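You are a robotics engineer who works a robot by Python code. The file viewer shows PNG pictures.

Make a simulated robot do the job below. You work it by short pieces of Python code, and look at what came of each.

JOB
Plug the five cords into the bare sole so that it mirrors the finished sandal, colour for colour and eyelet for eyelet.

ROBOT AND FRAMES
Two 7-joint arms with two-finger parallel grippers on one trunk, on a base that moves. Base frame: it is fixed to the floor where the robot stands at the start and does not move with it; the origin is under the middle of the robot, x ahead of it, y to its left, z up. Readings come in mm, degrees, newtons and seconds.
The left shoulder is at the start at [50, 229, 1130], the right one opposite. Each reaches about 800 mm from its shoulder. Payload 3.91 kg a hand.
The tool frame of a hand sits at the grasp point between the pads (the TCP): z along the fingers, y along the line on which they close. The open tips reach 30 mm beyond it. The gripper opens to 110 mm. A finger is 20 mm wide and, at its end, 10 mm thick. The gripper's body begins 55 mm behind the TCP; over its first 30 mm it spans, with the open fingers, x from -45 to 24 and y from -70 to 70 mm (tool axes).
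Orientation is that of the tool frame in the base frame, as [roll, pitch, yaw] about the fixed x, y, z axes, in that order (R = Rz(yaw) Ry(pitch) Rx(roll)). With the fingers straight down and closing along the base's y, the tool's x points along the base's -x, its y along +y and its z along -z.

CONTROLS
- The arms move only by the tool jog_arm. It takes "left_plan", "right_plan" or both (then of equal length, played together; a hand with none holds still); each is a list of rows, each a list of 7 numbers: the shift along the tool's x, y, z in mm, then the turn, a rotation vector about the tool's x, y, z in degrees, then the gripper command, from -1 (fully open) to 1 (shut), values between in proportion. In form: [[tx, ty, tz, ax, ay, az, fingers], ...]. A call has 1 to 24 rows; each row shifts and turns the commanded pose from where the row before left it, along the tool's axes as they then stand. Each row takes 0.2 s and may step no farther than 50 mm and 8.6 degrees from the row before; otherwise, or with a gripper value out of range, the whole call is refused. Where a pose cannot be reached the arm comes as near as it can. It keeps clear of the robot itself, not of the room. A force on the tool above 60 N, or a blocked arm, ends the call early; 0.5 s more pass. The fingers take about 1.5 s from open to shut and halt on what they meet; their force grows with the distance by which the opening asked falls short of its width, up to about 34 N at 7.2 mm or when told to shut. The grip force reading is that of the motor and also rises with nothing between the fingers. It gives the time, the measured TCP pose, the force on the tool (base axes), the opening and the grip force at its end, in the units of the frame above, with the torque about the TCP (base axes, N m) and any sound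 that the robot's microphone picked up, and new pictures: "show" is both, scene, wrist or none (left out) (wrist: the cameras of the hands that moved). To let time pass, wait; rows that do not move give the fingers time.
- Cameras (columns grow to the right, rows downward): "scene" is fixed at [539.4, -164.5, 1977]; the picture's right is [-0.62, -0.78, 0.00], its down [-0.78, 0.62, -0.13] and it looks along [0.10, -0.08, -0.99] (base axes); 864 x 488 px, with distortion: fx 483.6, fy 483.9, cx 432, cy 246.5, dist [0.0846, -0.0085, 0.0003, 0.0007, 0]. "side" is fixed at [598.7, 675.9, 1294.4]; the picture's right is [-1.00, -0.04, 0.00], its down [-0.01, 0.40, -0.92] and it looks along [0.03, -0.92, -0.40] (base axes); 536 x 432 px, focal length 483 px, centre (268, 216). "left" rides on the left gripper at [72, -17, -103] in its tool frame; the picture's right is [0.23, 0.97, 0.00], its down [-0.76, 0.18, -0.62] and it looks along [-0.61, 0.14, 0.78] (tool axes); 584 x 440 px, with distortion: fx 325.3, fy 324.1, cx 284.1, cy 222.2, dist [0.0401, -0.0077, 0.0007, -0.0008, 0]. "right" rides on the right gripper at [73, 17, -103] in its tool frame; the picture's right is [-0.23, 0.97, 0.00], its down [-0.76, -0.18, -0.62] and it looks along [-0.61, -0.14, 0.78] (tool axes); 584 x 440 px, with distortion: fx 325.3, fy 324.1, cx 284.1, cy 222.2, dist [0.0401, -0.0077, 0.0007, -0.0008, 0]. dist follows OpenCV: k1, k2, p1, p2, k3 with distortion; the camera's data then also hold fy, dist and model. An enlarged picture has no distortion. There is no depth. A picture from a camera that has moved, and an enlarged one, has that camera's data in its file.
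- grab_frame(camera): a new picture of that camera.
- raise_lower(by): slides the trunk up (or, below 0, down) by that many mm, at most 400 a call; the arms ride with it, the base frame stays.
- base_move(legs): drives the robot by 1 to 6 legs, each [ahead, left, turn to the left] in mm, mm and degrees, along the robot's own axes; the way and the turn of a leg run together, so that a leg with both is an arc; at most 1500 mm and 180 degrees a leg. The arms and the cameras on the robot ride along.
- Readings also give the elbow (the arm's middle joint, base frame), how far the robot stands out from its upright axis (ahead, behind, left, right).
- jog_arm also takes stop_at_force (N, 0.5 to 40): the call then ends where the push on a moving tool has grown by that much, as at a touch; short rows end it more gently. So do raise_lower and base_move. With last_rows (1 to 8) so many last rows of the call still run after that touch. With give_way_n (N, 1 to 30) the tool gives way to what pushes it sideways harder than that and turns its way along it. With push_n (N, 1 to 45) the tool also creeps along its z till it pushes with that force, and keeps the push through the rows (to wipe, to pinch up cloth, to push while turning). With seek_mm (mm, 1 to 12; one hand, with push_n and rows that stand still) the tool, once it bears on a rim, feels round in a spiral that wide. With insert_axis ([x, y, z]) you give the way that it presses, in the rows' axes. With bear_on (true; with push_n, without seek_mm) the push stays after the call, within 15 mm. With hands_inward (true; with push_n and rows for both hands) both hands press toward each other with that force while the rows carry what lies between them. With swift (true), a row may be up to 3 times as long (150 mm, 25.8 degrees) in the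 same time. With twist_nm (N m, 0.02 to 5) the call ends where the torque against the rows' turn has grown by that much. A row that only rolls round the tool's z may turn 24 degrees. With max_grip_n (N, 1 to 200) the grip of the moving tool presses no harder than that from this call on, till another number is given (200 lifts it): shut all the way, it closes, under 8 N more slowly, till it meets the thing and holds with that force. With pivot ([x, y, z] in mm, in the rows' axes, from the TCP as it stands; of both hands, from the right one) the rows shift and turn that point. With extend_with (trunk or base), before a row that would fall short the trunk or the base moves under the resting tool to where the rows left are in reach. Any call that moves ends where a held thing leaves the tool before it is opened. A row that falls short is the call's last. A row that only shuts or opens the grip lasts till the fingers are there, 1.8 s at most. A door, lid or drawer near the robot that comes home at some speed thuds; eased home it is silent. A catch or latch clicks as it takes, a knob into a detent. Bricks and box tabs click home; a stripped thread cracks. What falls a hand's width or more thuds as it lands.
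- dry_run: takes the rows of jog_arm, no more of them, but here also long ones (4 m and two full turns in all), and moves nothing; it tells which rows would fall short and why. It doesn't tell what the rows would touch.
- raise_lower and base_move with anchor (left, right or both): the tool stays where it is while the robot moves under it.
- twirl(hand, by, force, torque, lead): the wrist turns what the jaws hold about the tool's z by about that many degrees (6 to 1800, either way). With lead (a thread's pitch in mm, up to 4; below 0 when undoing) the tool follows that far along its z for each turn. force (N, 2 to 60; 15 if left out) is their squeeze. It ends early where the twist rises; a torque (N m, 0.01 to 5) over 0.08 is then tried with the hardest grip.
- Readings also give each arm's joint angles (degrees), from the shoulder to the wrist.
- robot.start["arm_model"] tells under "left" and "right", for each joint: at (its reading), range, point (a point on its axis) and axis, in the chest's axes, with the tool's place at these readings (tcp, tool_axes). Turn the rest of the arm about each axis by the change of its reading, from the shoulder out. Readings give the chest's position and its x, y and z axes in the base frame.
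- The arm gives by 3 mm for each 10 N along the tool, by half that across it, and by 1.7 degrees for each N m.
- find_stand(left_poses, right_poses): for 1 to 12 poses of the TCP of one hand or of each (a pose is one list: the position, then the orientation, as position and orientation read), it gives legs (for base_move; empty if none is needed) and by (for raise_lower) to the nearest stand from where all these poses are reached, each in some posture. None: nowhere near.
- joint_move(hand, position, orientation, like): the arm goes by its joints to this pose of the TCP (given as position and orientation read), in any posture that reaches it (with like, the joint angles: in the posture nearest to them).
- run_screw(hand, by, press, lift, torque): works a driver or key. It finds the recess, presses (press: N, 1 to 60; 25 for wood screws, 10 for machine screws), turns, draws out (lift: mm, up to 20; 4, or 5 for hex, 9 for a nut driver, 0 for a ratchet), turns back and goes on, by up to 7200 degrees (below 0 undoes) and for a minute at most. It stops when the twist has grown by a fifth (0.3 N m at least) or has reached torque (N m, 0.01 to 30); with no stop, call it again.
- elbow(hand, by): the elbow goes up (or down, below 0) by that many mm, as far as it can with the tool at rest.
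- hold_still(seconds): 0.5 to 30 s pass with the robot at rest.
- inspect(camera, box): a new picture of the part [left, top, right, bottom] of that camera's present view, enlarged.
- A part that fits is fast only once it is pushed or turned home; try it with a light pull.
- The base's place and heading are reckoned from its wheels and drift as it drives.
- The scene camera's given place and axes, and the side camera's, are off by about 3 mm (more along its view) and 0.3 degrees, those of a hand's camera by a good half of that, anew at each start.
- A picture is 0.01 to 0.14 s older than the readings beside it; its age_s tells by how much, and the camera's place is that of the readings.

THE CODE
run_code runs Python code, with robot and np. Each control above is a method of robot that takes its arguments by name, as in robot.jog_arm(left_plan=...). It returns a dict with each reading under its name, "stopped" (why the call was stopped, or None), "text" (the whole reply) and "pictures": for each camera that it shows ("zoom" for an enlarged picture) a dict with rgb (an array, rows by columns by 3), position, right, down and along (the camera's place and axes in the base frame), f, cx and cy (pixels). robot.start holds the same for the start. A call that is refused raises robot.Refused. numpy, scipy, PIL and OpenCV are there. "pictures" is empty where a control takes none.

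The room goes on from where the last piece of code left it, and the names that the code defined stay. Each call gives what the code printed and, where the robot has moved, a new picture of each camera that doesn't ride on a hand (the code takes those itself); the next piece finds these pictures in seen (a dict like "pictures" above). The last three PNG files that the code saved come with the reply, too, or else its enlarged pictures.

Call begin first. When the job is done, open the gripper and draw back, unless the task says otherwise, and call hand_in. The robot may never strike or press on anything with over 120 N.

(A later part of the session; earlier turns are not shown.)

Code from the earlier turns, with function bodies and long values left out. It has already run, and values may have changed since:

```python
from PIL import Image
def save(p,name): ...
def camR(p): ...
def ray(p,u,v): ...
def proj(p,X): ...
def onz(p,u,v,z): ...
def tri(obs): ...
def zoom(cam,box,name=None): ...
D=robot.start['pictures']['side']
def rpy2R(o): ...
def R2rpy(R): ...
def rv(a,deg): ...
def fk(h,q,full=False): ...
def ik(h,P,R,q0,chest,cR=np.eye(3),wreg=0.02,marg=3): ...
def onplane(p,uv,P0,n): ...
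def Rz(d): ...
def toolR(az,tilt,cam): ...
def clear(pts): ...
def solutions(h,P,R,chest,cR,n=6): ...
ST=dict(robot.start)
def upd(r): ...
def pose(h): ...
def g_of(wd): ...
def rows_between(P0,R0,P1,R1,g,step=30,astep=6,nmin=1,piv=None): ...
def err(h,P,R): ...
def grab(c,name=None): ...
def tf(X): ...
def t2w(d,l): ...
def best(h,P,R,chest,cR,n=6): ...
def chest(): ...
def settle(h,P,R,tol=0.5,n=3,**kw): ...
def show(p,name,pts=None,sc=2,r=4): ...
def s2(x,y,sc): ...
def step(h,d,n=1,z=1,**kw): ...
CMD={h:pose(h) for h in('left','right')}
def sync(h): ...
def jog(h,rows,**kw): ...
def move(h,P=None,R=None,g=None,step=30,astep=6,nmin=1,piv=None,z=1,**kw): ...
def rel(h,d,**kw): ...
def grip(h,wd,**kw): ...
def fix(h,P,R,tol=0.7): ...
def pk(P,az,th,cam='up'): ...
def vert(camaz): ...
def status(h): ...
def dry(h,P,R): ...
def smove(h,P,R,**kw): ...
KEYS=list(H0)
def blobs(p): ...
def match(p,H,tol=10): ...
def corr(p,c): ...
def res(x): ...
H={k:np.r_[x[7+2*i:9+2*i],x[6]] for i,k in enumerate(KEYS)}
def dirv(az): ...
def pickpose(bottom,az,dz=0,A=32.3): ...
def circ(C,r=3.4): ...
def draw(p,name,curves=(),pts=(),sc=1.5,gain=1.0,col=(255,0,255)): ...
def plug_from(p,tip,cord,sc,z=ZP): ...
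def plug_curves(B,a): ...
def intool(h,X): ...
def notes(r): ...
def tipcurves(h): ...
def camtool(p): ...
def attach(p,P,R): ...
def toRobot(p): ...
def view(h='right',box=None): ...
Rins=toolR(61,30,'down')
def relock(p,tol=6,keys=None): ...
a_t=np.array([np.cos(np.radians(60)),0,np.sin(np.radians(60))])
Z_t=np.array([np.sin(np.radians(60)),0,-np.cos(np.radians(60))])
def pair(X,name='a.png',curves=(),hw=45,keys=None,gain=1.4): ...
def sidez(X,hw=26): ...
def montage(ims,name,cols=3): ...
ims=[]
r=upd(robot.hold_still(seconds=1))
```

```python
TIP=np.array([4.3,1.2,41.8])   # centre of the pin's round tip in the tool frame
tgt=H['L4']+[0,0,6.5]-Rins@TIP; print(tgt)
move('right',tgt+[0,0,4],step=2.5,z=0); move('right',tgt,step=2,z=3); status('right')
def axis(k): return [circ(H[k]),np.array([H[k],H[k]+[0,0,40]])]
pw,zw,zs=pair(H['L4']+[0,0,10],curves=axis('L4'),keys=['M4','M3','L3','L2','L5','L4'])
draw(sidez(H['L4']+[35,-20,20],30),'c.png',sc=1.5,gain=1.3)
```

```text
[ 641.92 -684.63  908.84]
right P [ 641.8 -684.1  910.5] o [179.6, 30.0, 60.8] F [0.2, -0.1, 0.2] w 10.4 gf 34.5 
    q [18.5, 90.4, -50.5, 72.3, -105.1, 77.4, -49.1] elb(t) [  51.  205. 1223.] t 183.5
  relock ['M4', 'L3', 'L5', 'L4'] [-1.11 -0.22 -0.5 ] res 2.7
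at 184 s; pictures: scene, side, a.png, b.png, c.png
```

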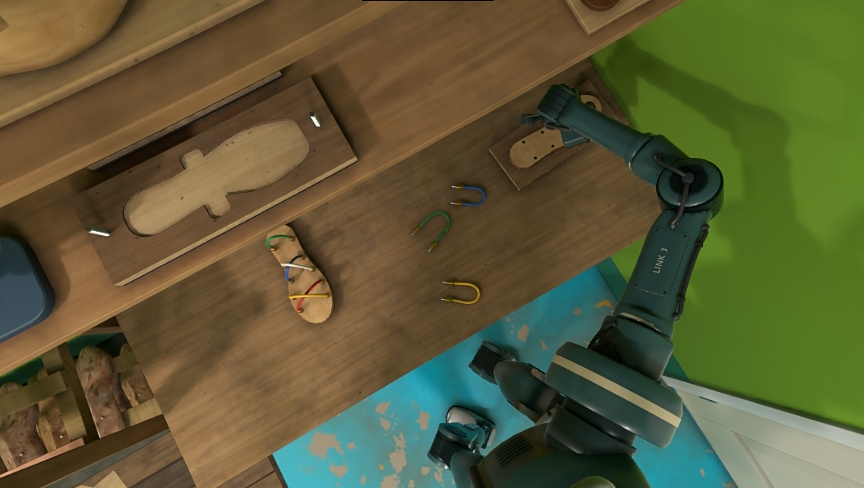

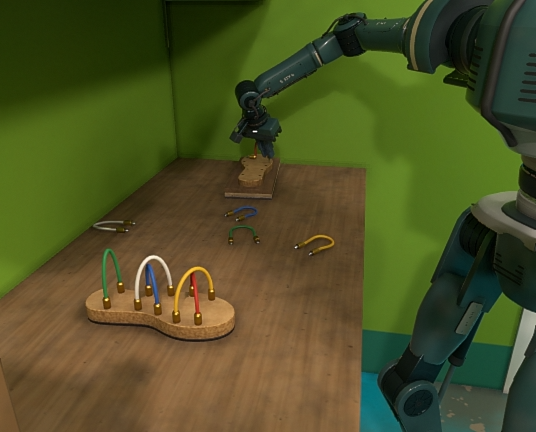

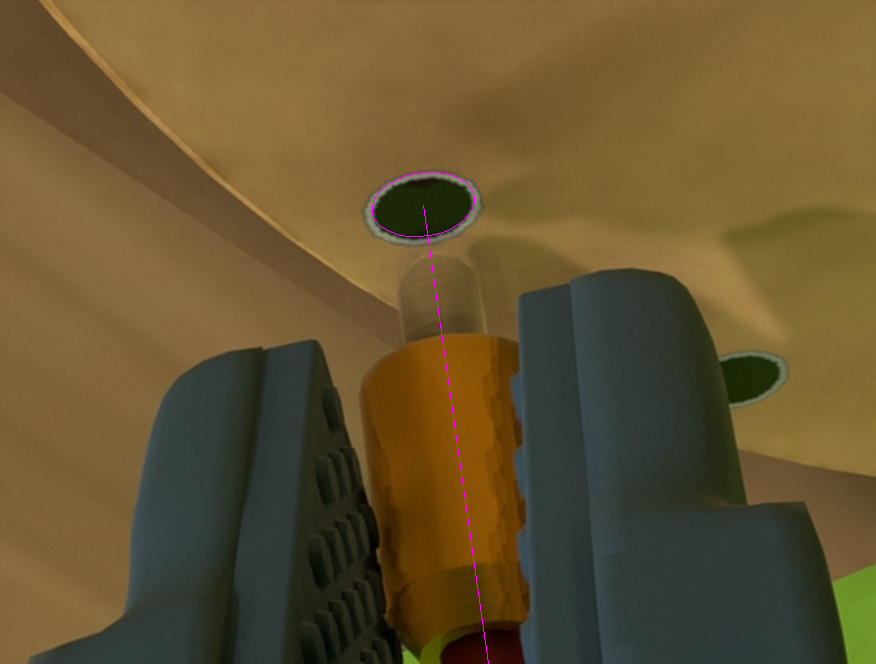

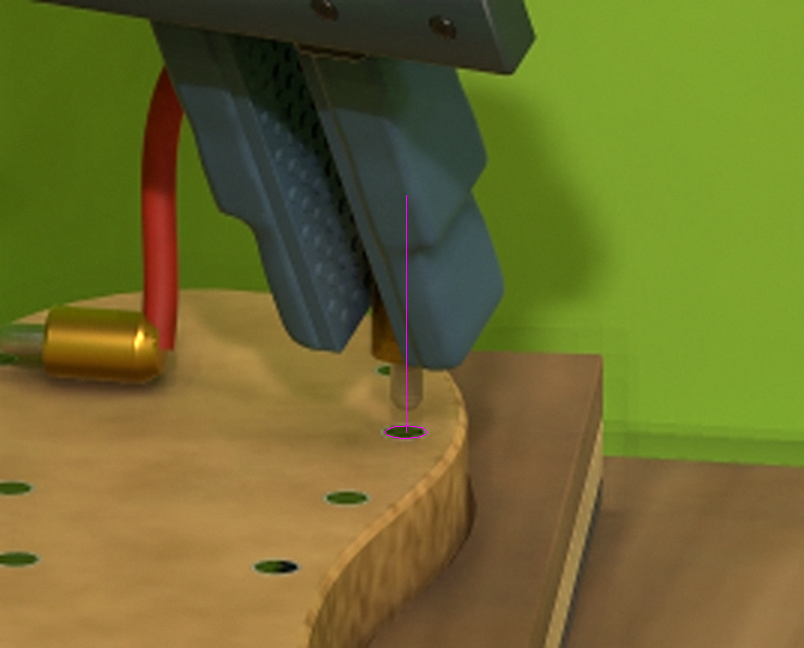

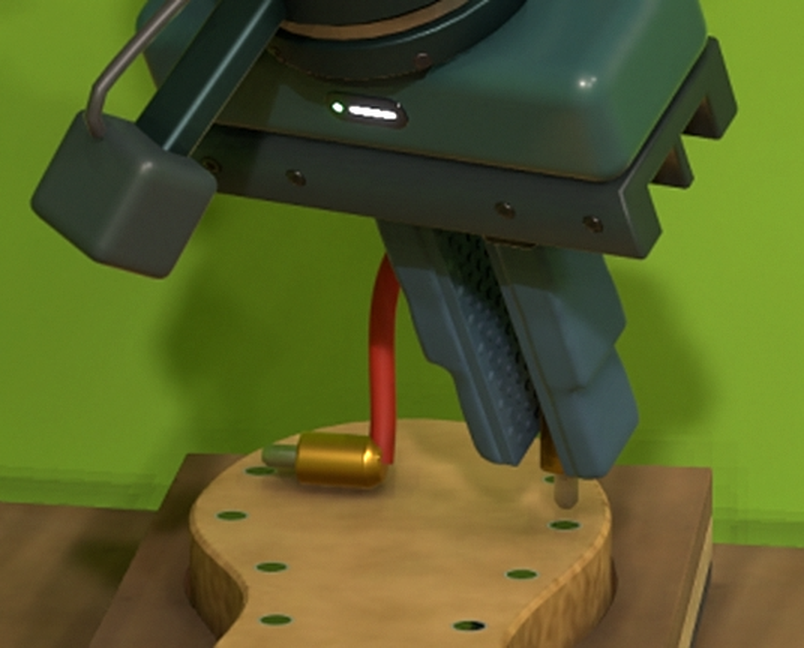

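```python
rel('right',[-0.1,0.5,0],z=1)
for i in range(9):
    r=rel('right',[0,0,-2],step=1,z=2,stop_at_force=15)
    print(i,'cmd z %.1f'%CMD['right'][0][2],ST['right_position'],ST['right_force'],ST['right_torque'])
    if r['stopped'] or ST['right_force'][2]>9 or np.hypot(*ST['right_force'][:2])>7: break
pw,zw,zs=pair(H['L4']+[0,0,10],curves=axis('L4'),keys=['M4','M3','L3','L2'])
```

```text
0 cmd z 906.8 [640.9, -683.7, 907.6] [0.0, -0.1, -0.1] [0.0, -0.02, -0.02]
1 cmd z 904.8 [641.6, -684.7, 905.9] [0.3, -0.6, -0.1] [-0.01, -0.03, -0.01]
2 cmd z 902.8 [641.4, -684.2, 903.5] [0.1, -0.4, 2.8] [-0.05, -0.02, 0.03]
3 cmd z 900.8 [643.2, -684.9, 902.4] [0.7, 0.0, 4.4] [-0.09, 0.03, 0.01]
4 cmd z 898.8 [642.9, -685.0, 902.3] [-0.1, -0.2, 6.5] [-0.11, 0.03, 0.0]
5 cmd z 896.8 [643.0, -684.9, 902.0] [0.2, 0.0, 7.8] [-0.1, 0.09, -0.01]
6 cmd z 894.8 [641.6, -684.3, 901.7] [-1.2, 0.5, 10.3] [-0.15, 0.12, -0.02]
  relock ['M4', 'M3', 'L3', 'L2'] [-0.56  0.14  0.07] res 0.3
at 191 s; pictures: scene, side, a.png, b.png
```

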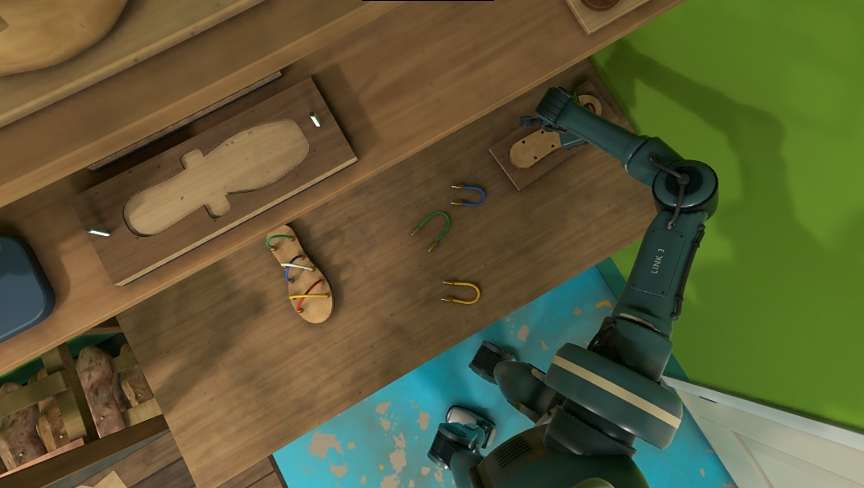

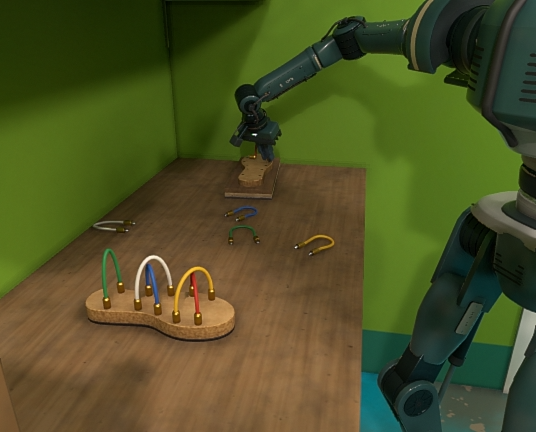

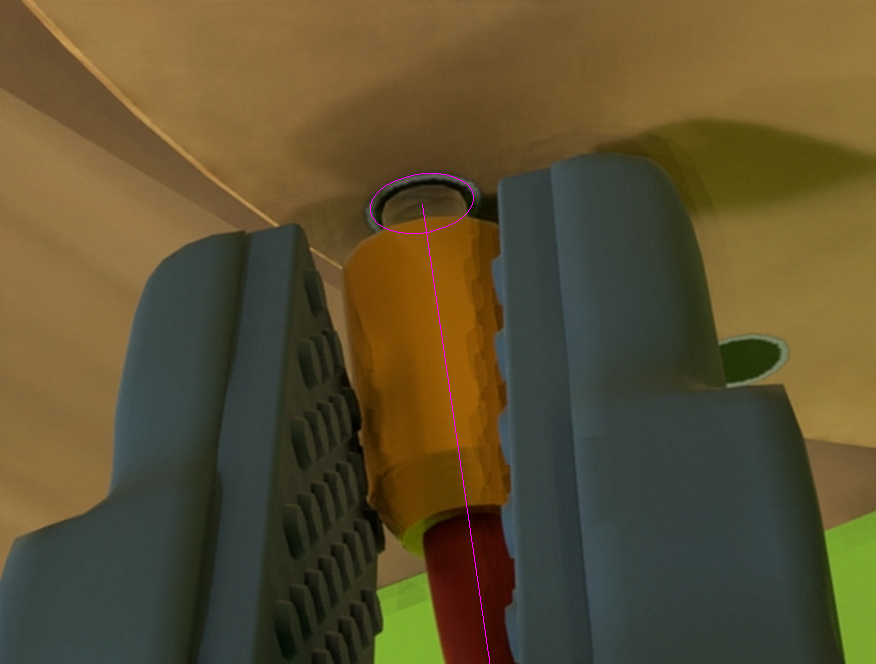

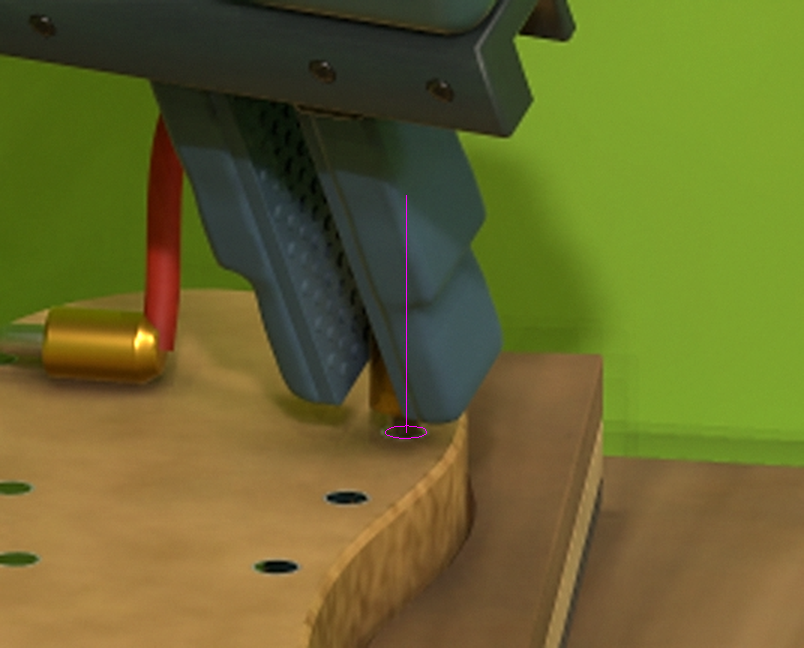

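```python
for i in range(8):
    r=rel('right',[0,0,-1.5],step=1,z=2)
    print(i,'cmd z %.1f'%CMD['right'][0][2],ST['right_position'],ST['right_force'],ST['right_torque'])
    if r['stopped'] or ST['right_force'][2]>19 or np.hypot(*ST['right_force'][:2])>8 or 'sound' in r['text']: break
pw,zw,zs=pair(H['L4']+[0,0,10],curves=axis('L4'),keys=['M4','M3','L3','L2'])
```

```text
0 cmd z 893.3 [641.6, -684.2, 901.2] [0.3, 0.7, 12.2] [-0.19, 0.13, -0.02]
  >> heard: snap
1 cmd z 891.8 [642.3, -684.6, 898.4] [-0.9, 1.2, 9.8] [-0.09, 0.08, 0.0]
2 cmd z 890.3 [641.1, -683.7, 896.5] [1.1, 0.0, 10.3] [-0.16, 0.06, 0.02]
3 cmd z 888.8 [641.3, -683.7, 896.1] [-0.6, 0.7, 11.7] [-0.16, 0.14, -0.01]
4 cmd z 887.3 [641.3, -683.6, 896.0] [-0.2, 1.8, 14.2] [-0.21, 0.12, -0.03]
5 cmd z 885.8 [641.4, -683.6, 896.0] [-0.8, 1.2, 15.8] [-0.24, 0.21, -0.02]
6 cmd z 884.3 [643.0, -684.0, 893.8] [-0.7, 2.0, 18.6] [-0.25, 0.22, -0.02]
7 cmd z 882.8 [643.1, -683.9, 893.5] [-1.3, 1.4, 20.1] [-0.28, 0.25, -0.03]
  relock ['M4', 'M3', 'L3', 'L2'] [-0.43 -0.73 -1.18] res 0.4
at 198 s; pictures: scene, side, a.png, b.png
```

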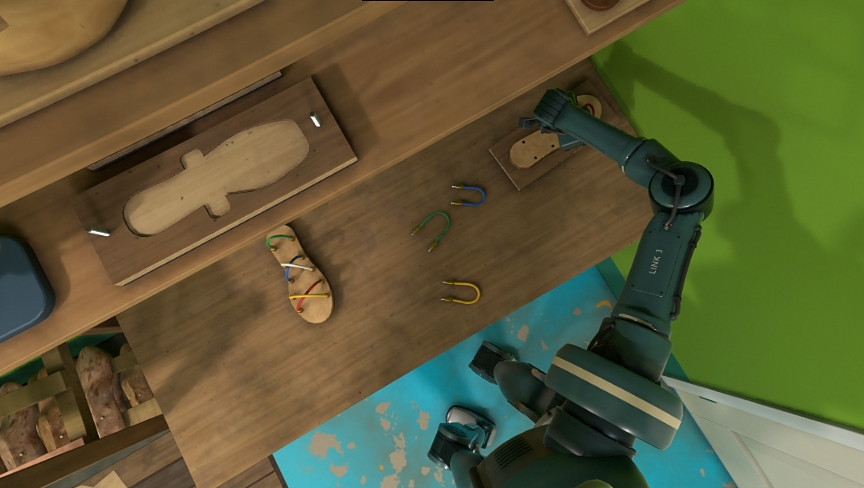

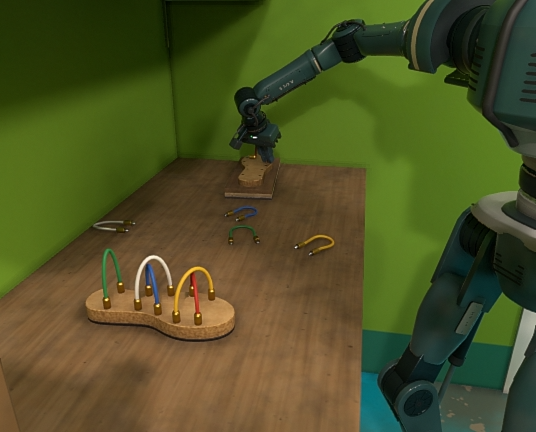

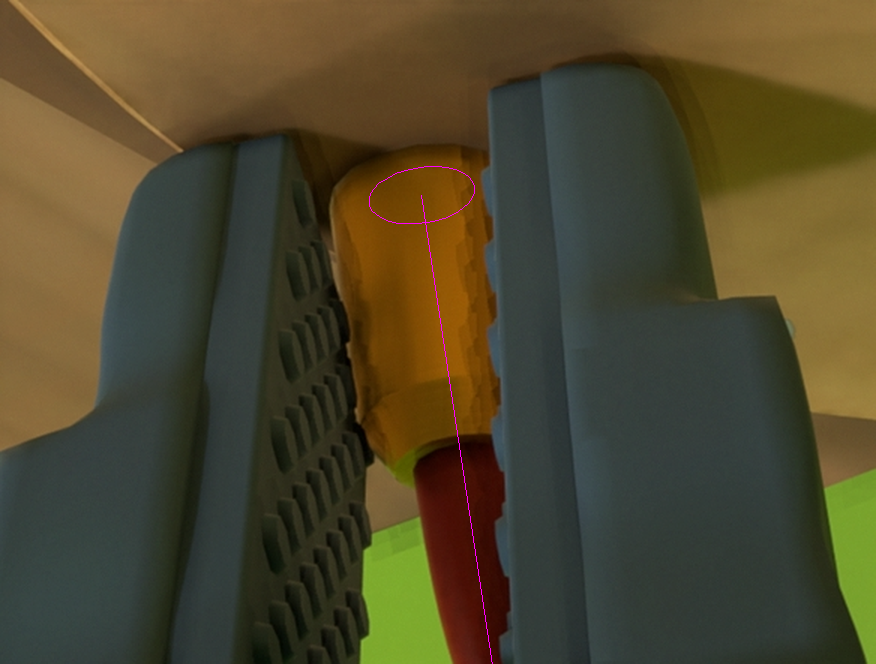

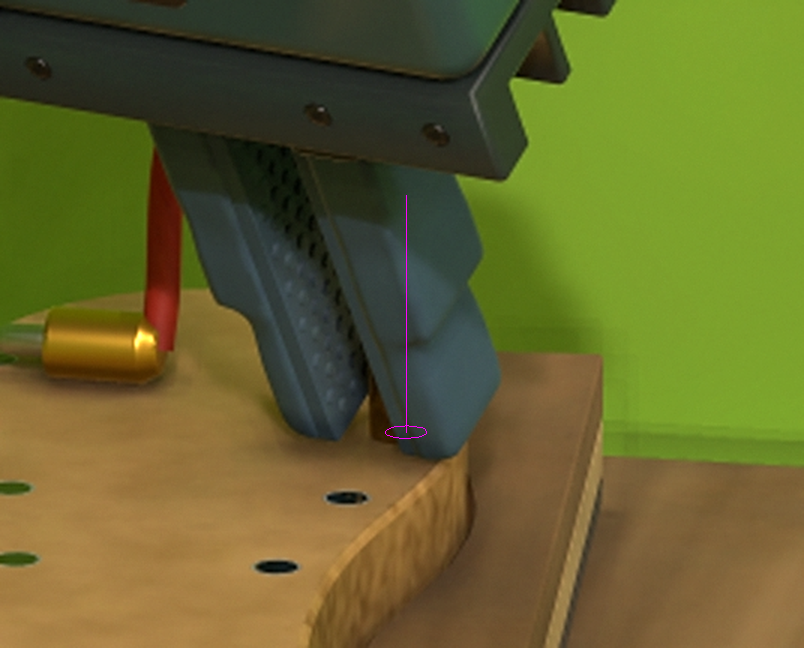

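```python
move('right',[*CMD['right'][0][:2],894.5],step=2,z=2); print(ST['right_position'],ST['right_force'])
rel('right',[0,0,4],step=1,z=3); print('pull',ST['right_position'],ST['right_force'])
rel('right',[0,0,-2.5],step=1,z=1)
grip('right',24)
rel('right',-45*Rins[:,2]+[0,0,5],step=8,z=2); status('right')
pw=relock(view(),keys=['M4','M3','L3','L2','L5','M2']); draw(pw,'a.png',[circ(H[k]) for k in KEYS],sc=2,gain=1.4)
ps=sidez(H['L4']+[35,-20,25],28); draw(ps,'b.png',sc=1.5,gain=1.3)
```

```text
[641.3, -684.5, 896.1] [-0.5, 0.8, -1.5]
pull [642.0, -684.5, 898.5] [1.3, 0.6, -2.6]
right P [ 651.7 -663.6  941.3] o [179.6, 29.9, 60.8] F [0.2, 1.0, 1.0] w 24.4 gf 0.0 
    q [20.9, 91.8, -47.2, 76.4, -105.9, 83.7, -47.7] elb(t) [  48.  202. 1228.] t 205.0
  relock ['M4', 'L3', 'L5'] [-0.29  0.35 -0.22] res 1.8
at 205 s; pictures: scene, side, a.png, b.png
```

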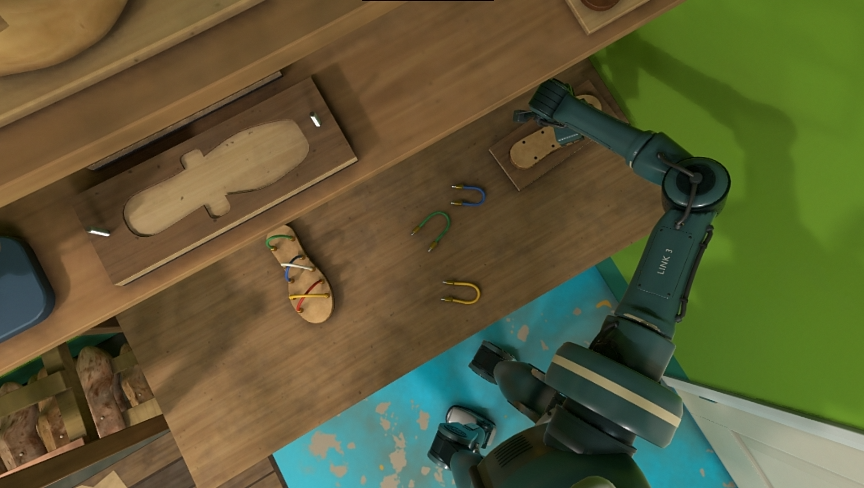

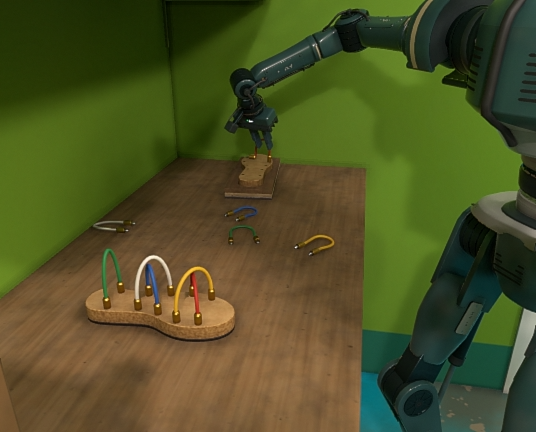

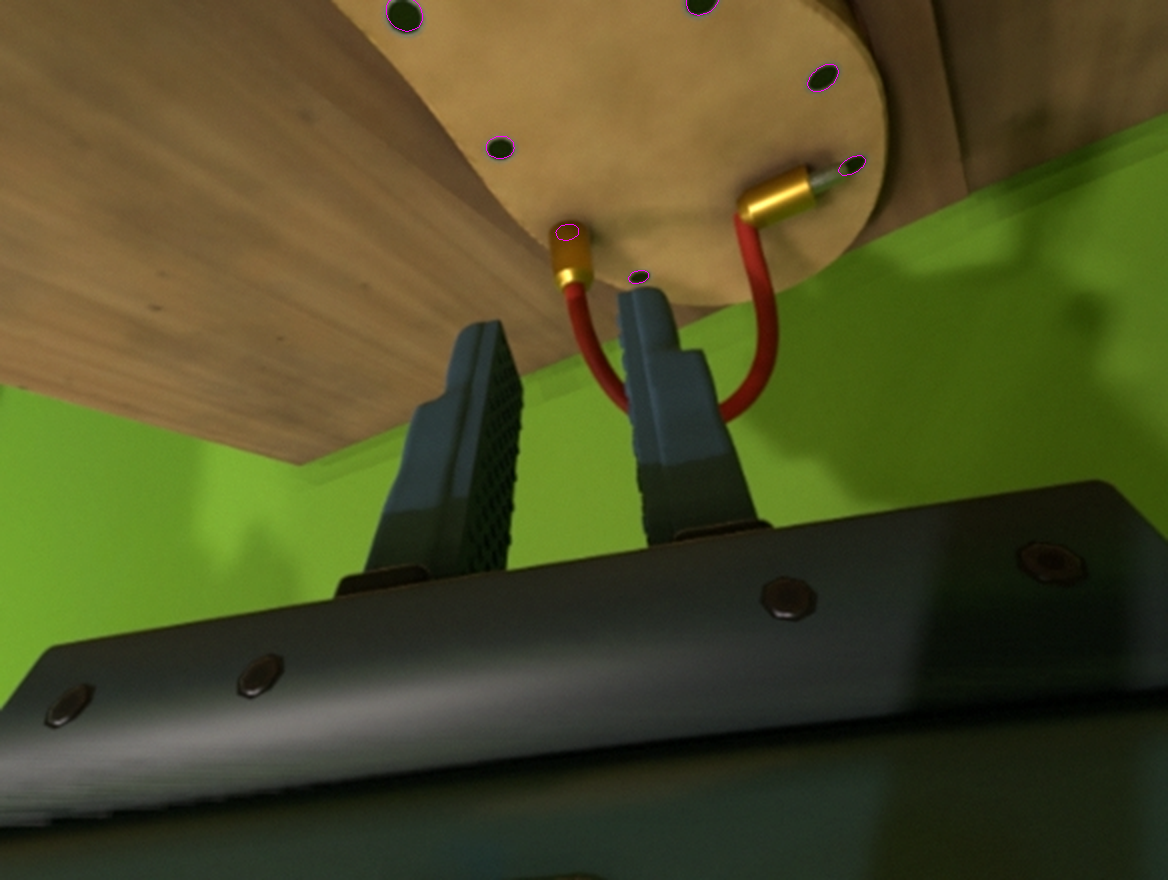

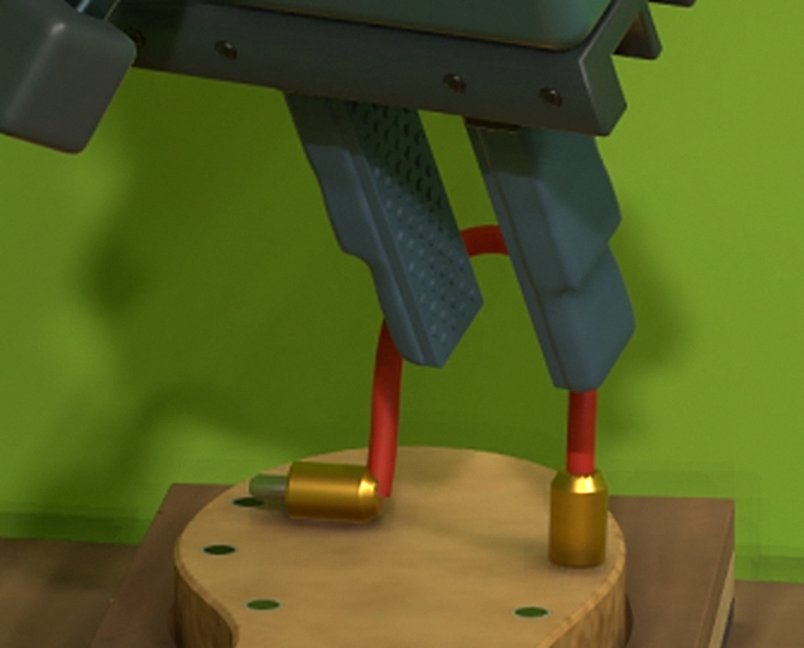

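```python
piv,e=tri([(pw,*s2(742,215,2)),(ps,*s2(380,495,1.5))]); print('pivot',piv,e,onz(pw,*s2(742,215,2),870))
print('pin',onz(pw,*s2(836,176,2),870))
def plane_pt(p,uv,P0,az): return onplane(p,uv,P0,dirv(az))
for uv in [(748,235),(755,260),(762,290),(767,330)]: print(plane_pt(pw,s2(*uv,2),piv,61))
def tcp_for(X,R,a,Z,y=0):
    """TCP so that point X has plug-axis coordinate a, offset Z"""
    return np.array(X)-R@(a*a_t+Z*Z_t+np.array([0,y,0]))
G=np.r_[piv[:2]+[1,-0.5],864+14.2]
Pg=tcp_for(G,Rins,25.1,-16.5); print(Pg)
smove('right',Pg-40*Rins[:,2],Rins,step=10,z=1)
move('right',Pg-18*Rins[:,2],Rins,step=6,z=2)
pw,zw,zs=pair(G,curves=[np.array([piv,piv+[0,0,30]])],keys=['M4','M3','L3','L2'])
```

```text
pivot [ 676.55 -726.28  870.07] [0.05, 0.05] [ 676.48 -726.41  870.  ]
pin [ 700.97 -732.27  870.  ]
[ 676.63 -726.32  877.19]
[ 676.65 -726.34  885.74]
[ 676.37 -726.18  895.52]
[ 675.08 -725.46  907.74]
[ 685.55 -712.35  903.3 ]
  relock ['M4', 'M3', 'L3', 'L2'] [ 0.05 -0.41 -0.21] res 2.0
at 208 s; pictures: scene, side, a.png, b.png
```

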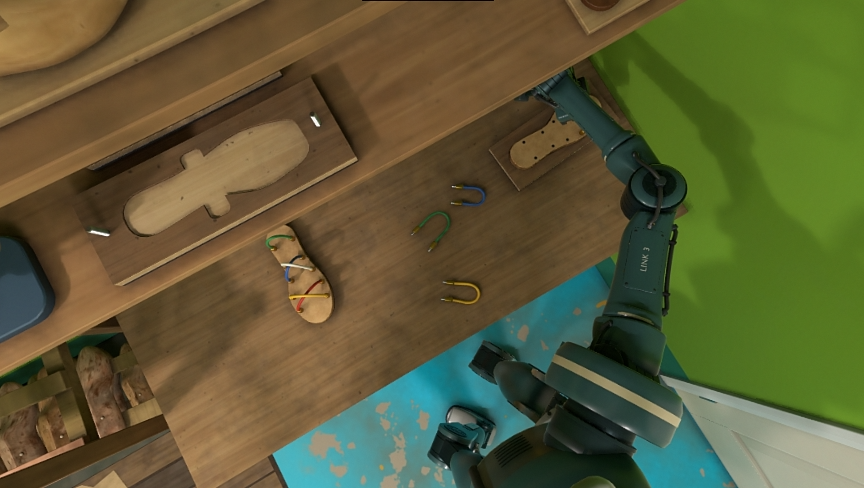

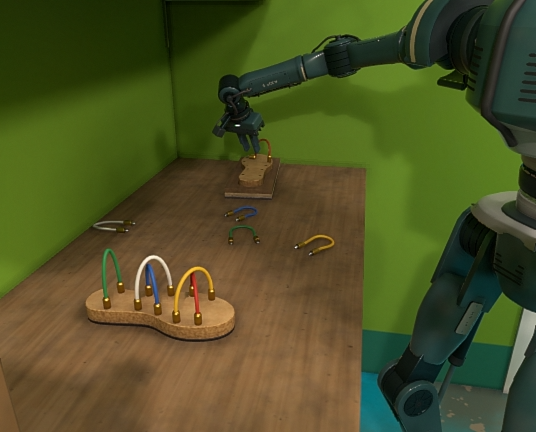

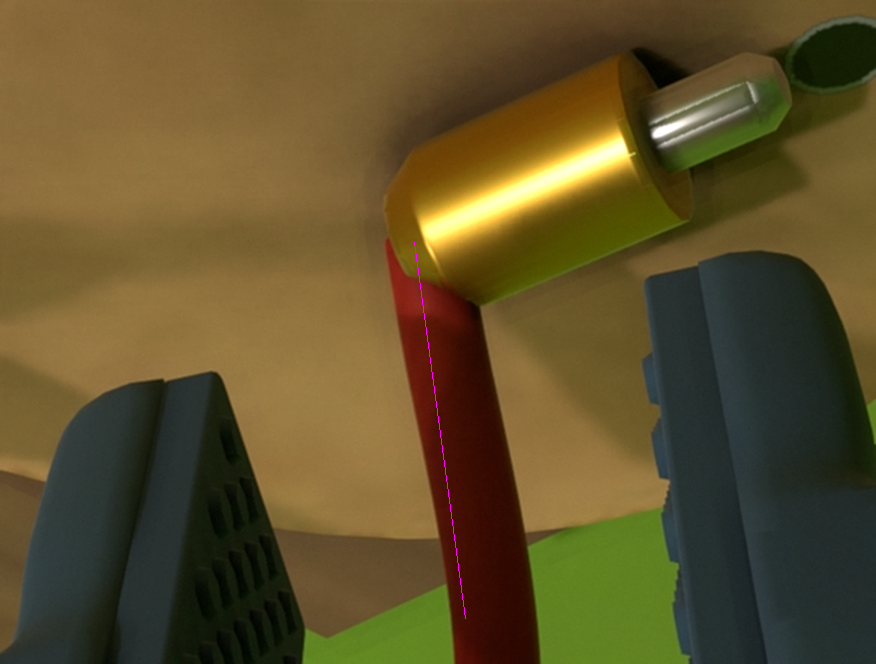

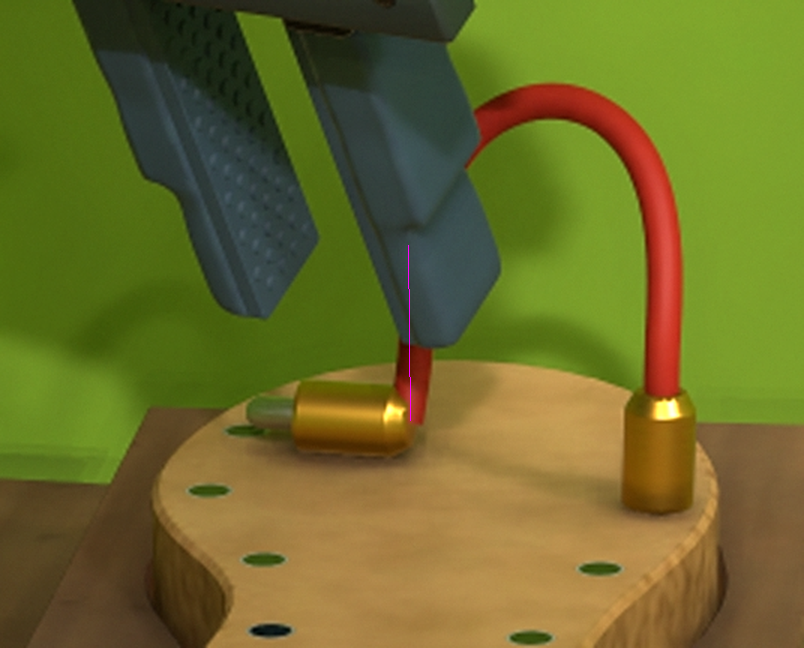

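```python
def line_plane(p,uv1,uv2,sc):
    o,d1=ray(p,*s2(*uv1,sc)); _,d2=ray(p,*s2(*uv2,sc)); n=np.cross(d1,d2); return n/np.linalg.norm(n),o
def line_at(l1,l2,z):
    A=np.array([l1[0],l2[0],[0,0,1.]]); return np.linalg.solve(A,[l1[0]@l1[1],l2[0]@l2[1],z])
l1=line_plane(zw,(440,320),(484,540),1.5); l2=line_plane(zs,(410,400),(415,350),1.5)
print(line_at(l1,l2,875),line_at(l1,l2,885))
G=np.r_[line_at(l1,l2,882)[:2],864+14.2]; Pg=tcp_for(G,Rins,25.1,-16.5,0.8); print(Pg)
move('right',Pg-12*Rins[:,2],Rins,step=4,z=0)
move('right',Pg,Rins,step=2,z=2,stop_at_force=2.5); status('right')
grip('right',0); status('right')
pw,zw,zs=pair(G,curves=[],keys=['M4','M3','L3','L2'])
```

```text
[ 676.51 -727.94  875.  ] [ 675.48 -730.33  885.  ]
[ 683.09 -714.8   903.3 ]
  >> stopped in row 9 (right hand): touch
right P [ 682.9 -714.4  906.2] o [179.6, 30.0, 60.9] F [0.2, -0.2, 0.3] w 24.4 gf 0.0 
    q [27.0, 77.9, -43.3, 51.7, -117.1, 83.0, -63.0] elb(t) [  67.  232. 1164.] t 211.3
right P [ 682.9 -714.4  906.2] o [179.6, 30.0, 60.9] F [0.5, 1.0, 0.6] w 4.5 gf 34.0 
    q [27.0, 77.9, -43.3, 51.7, -117.1, 83.0, -62.9] elb(t) [  67.  232. 1164.] t 212.2
  relock ['M4', 'M3', 'L3'] [ 0.85  0.39 -0.9 ] res 1.8
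at 212 s; pictures: scene, side, a.png, b.png
```

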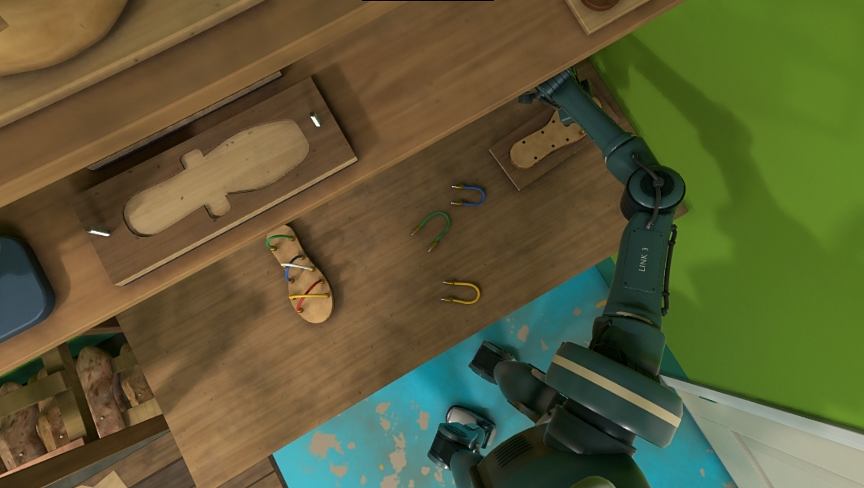

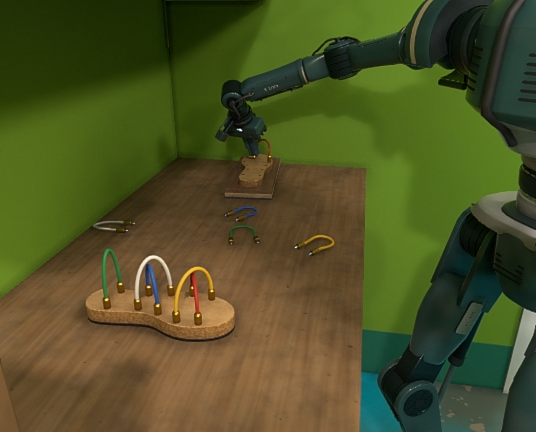

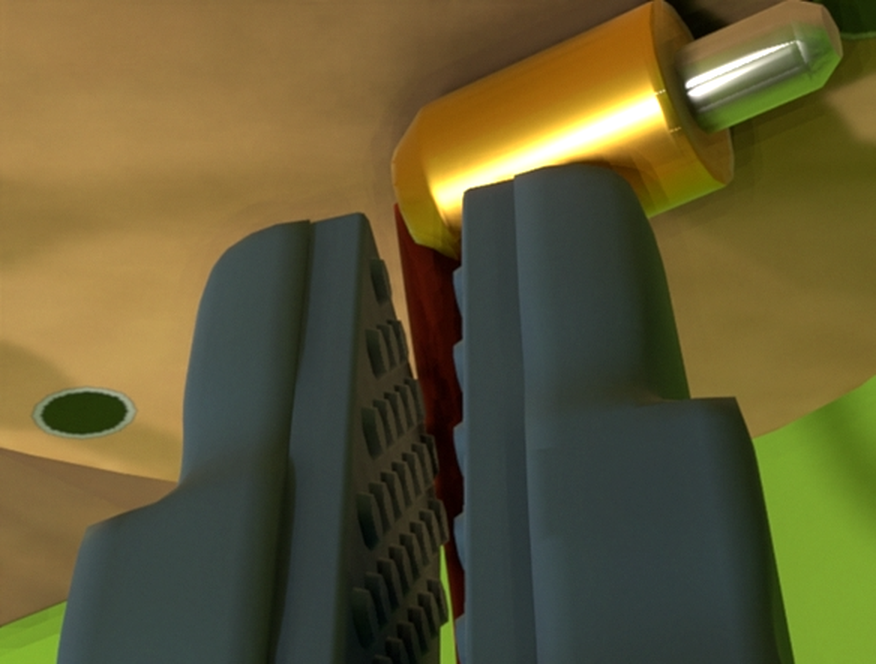

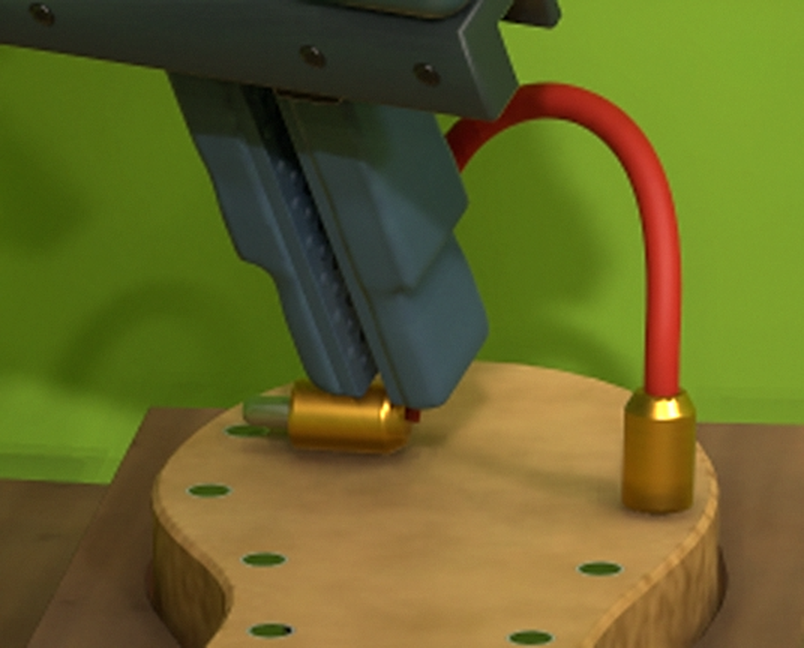

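```python
P0=CMD['right'][0].copy()
rel('right',[4,-1.5,16],step=4,z=0); rel('right',[12,-4,16],step=4,z=5); status('right')
pw,zw,zs=pair(H['M5']+[-8,4,16],curves=axis('M5'),keys=['M4','M3','L3','L2','L5'],hw=55)
draw(sidez(H['L4']+[35,-20,35],32),'c.png',sc=1.5,gain=1.3)
```

```text
right P [ 698.5 -720.4  937.3] o [179.6, 29.9, 60.9] F [-0.4, 0.0, -0.8] w 4.5 gf 33.6 
    q [34.2, 76.8, -42.3, 48.0, -121.6, 87.6, -67.6] elb(t) [  81.  238. 1170.] t 215.9
  relock ['M4', 'L3', 'L5'] [-0.36  0.38  0.41] res 1.4
at 216 s; pictures: scene, side, a.png, b.png, c.png
```

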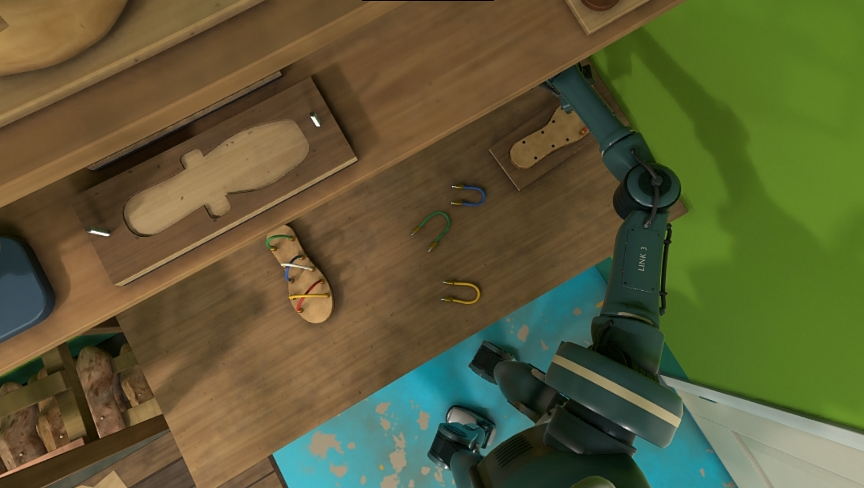

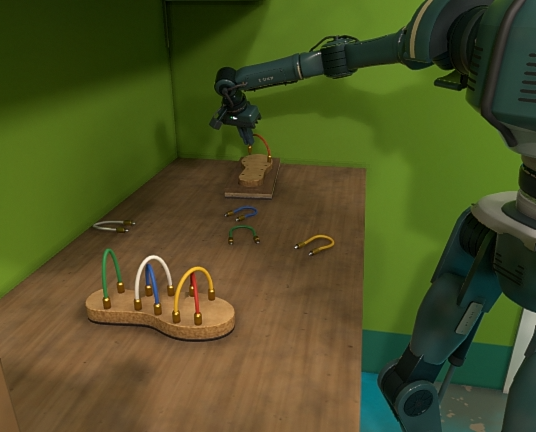

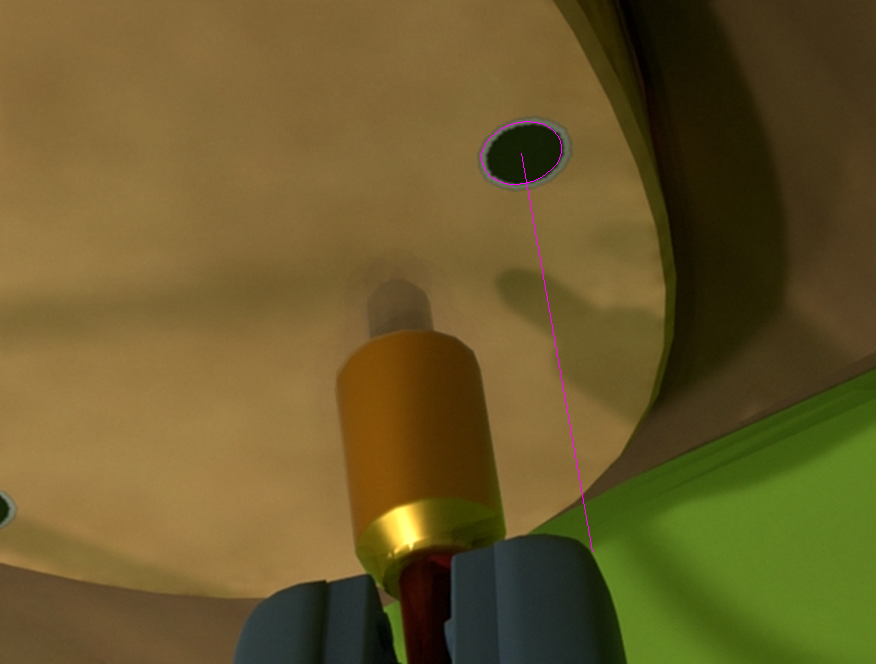

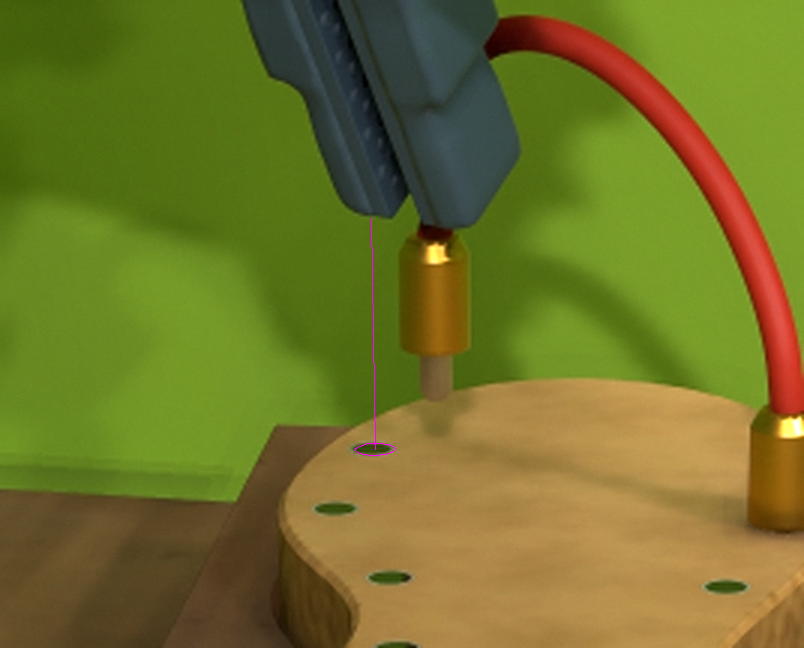

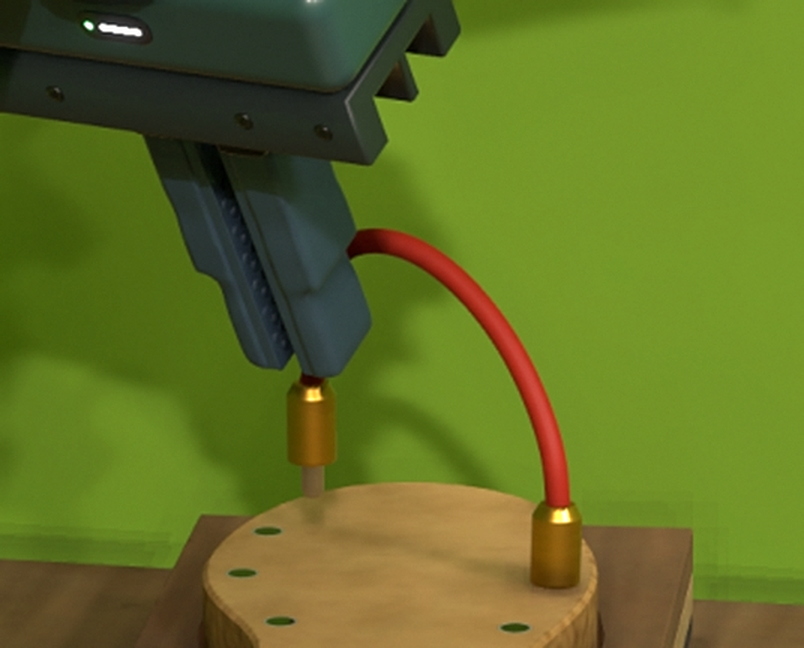

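```python
def plug3d(zw,zs,tipw,topw,tips,tops,sc=1.5):
    T,e1=tri([(zw,*s2(*tipw,sc)),(zs,*s2(*tips,sc))]); 
    l1=line_plane(zw,tipw,topw,sc); l2=line_plane(zs,tips,tops,sc); U=line_at(l1,l2,T[2]+24)
    print('tip centre',T,e1,'axis 24 up',U,'lean',U[:2]-T[:2]); return T,U
T,U=plug3d(zw,zs,(397,307),(430,545),(436,386),(434,260))
d=H['M5']-(T+U)/2; print(d)
rel('right',[d[0],d[1],-(T[2]-2.5-864-3)],step=3,z=5); status('right')
pw,zw,zs=pair(H['M5']+[0,0,16],curves=axis('M5'),keys=['M4','M3','L3','L2','L5'])
```

```text
tip centre [ 693.74 -733.47  876.93] [0.09, 0.09] axis 24 up [ 693.69 -733.51  900.93] lean [-0.05 -0.05]
[ 10.74  -6.05 -24.94]
right P [ 710.5 -727.1  929.5] o [179.6, 29.9, 60.9] F [-0.7, 0.0, -0.3] w 4.5 gf 34.0 
    q [40.2, 71.9, -43.0, 39.0, -126.8, 86.4, -72.3] elb(t) [  95.  257. 1158.] t 218.0
  relock ['M4', 'M3', 'L3', 'L5'] [ 0.66 -0.79  0.32] res 2.3
at 218 s; pictures: scene, side, a.png, b.png
```

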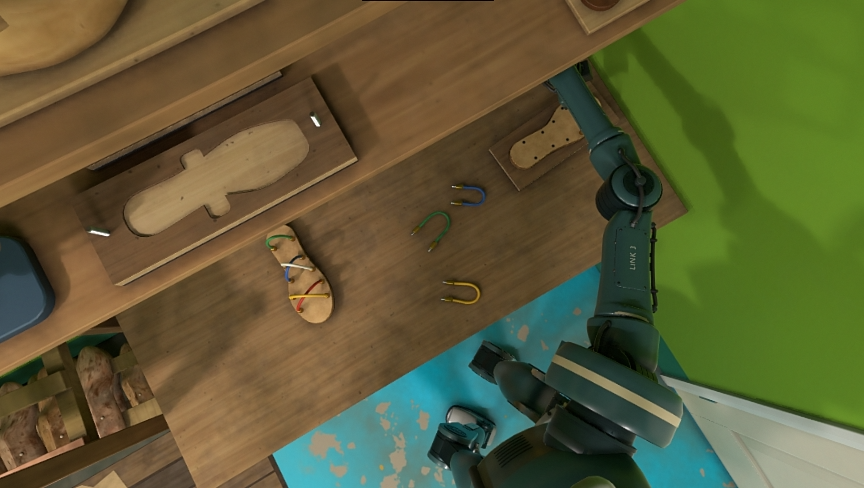

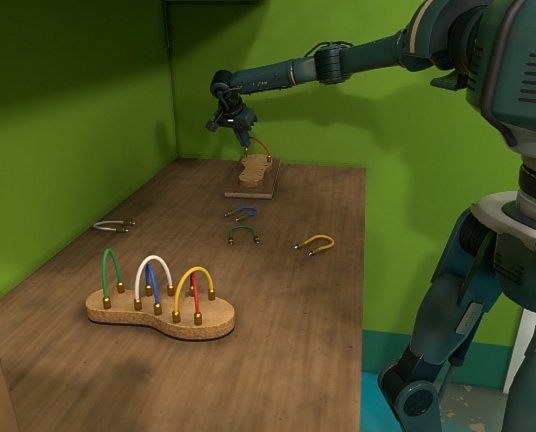

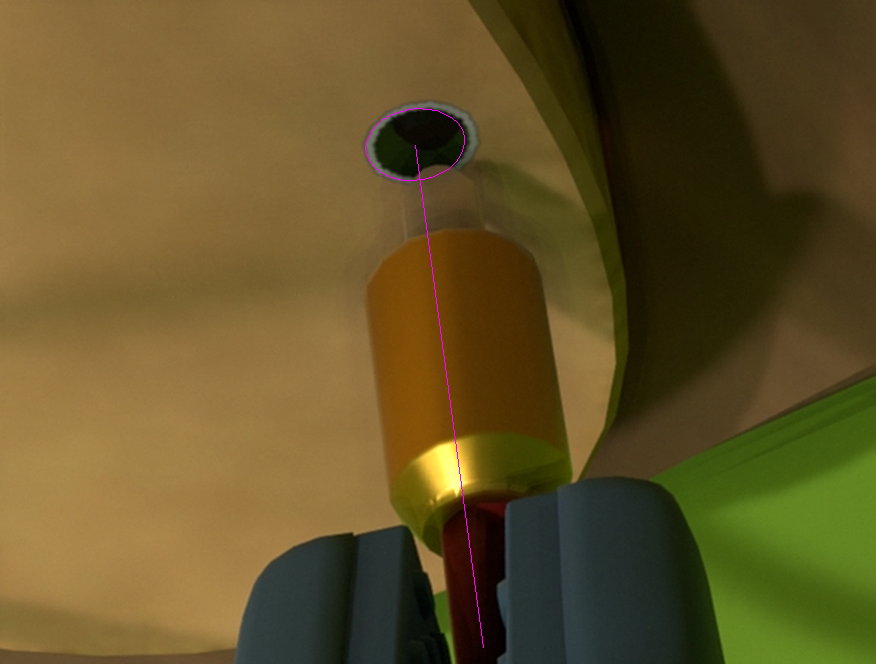

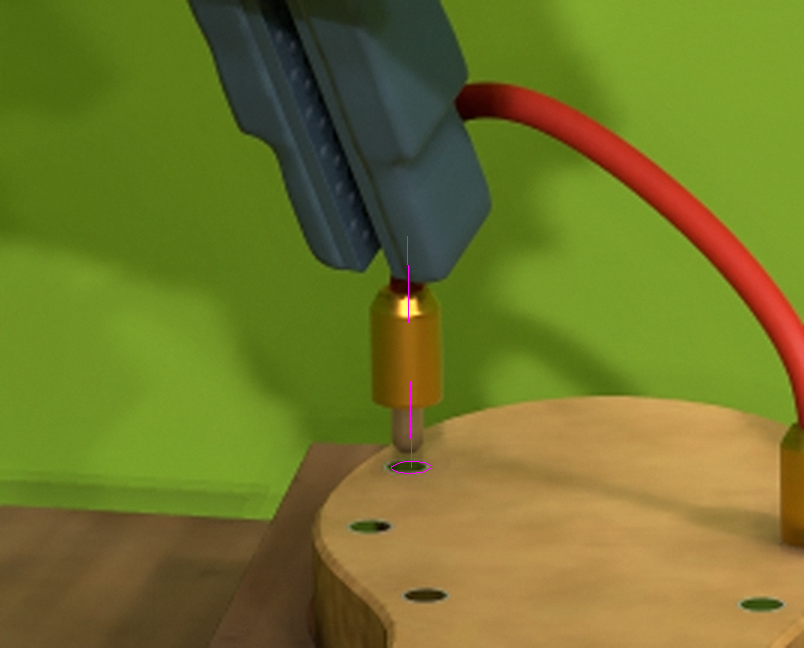

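```python
rel('right',[0,1.4,0],z=3)
def push(n,dz,fmax,flat=7):
    snap=False
    for i in range(n):
        r=rel('right',[0,0,-dz],step=1,z=2)
        print(i,'cmd z %.1f'%CMD['right'][0][2],ST['right_position'],ST['right_force'],'w',ST['right_width'])
        if 'snap' in r['text']: snap=True; break
        if r['stopped'] or ST['right_force'][2]>fmax or np.hypot(*ST['right_force'][:2])>flat: break
    return snap
push(6,2,4)
pw,zw,zs=pair(H['M5']+[0,0,14],curves=axis('M5'),keys=['M4','M3','L3','L2','L5'])
```

```text
0 cmd z 928.8 [710.4, -725.2, 928.0] [-0.3, 0.7, -1.7] w 4.5
1 cmd z 926.8 [710.6, -724.7, 925.8] [0.0, 1.0, -0.2] w 4.5
2 cmd z 924.8 [709.9, -724.6, 924.6] [0.0, 0.5, 0.7] w 4.5
3 cmd z 922.8 [709.1, -724.1, 922.7] [-0.4, 0.3, 1.4] w 4.5
4 cmd z 920.8 [710.9, -724.8, 920.9] [0.9, 1.0, 2.5] w 4.5
5 cmd z 918.8 [710.7, -724.2, 918.8] [-0.3, 1.6, 4.4] w 4.5
  relock ['M4', 'M3', 'L3', 'L5'] [ 0.44  0.49 -0.71] res 2.6
at 224 s; pictures: scene, side, a.png, b.png
```

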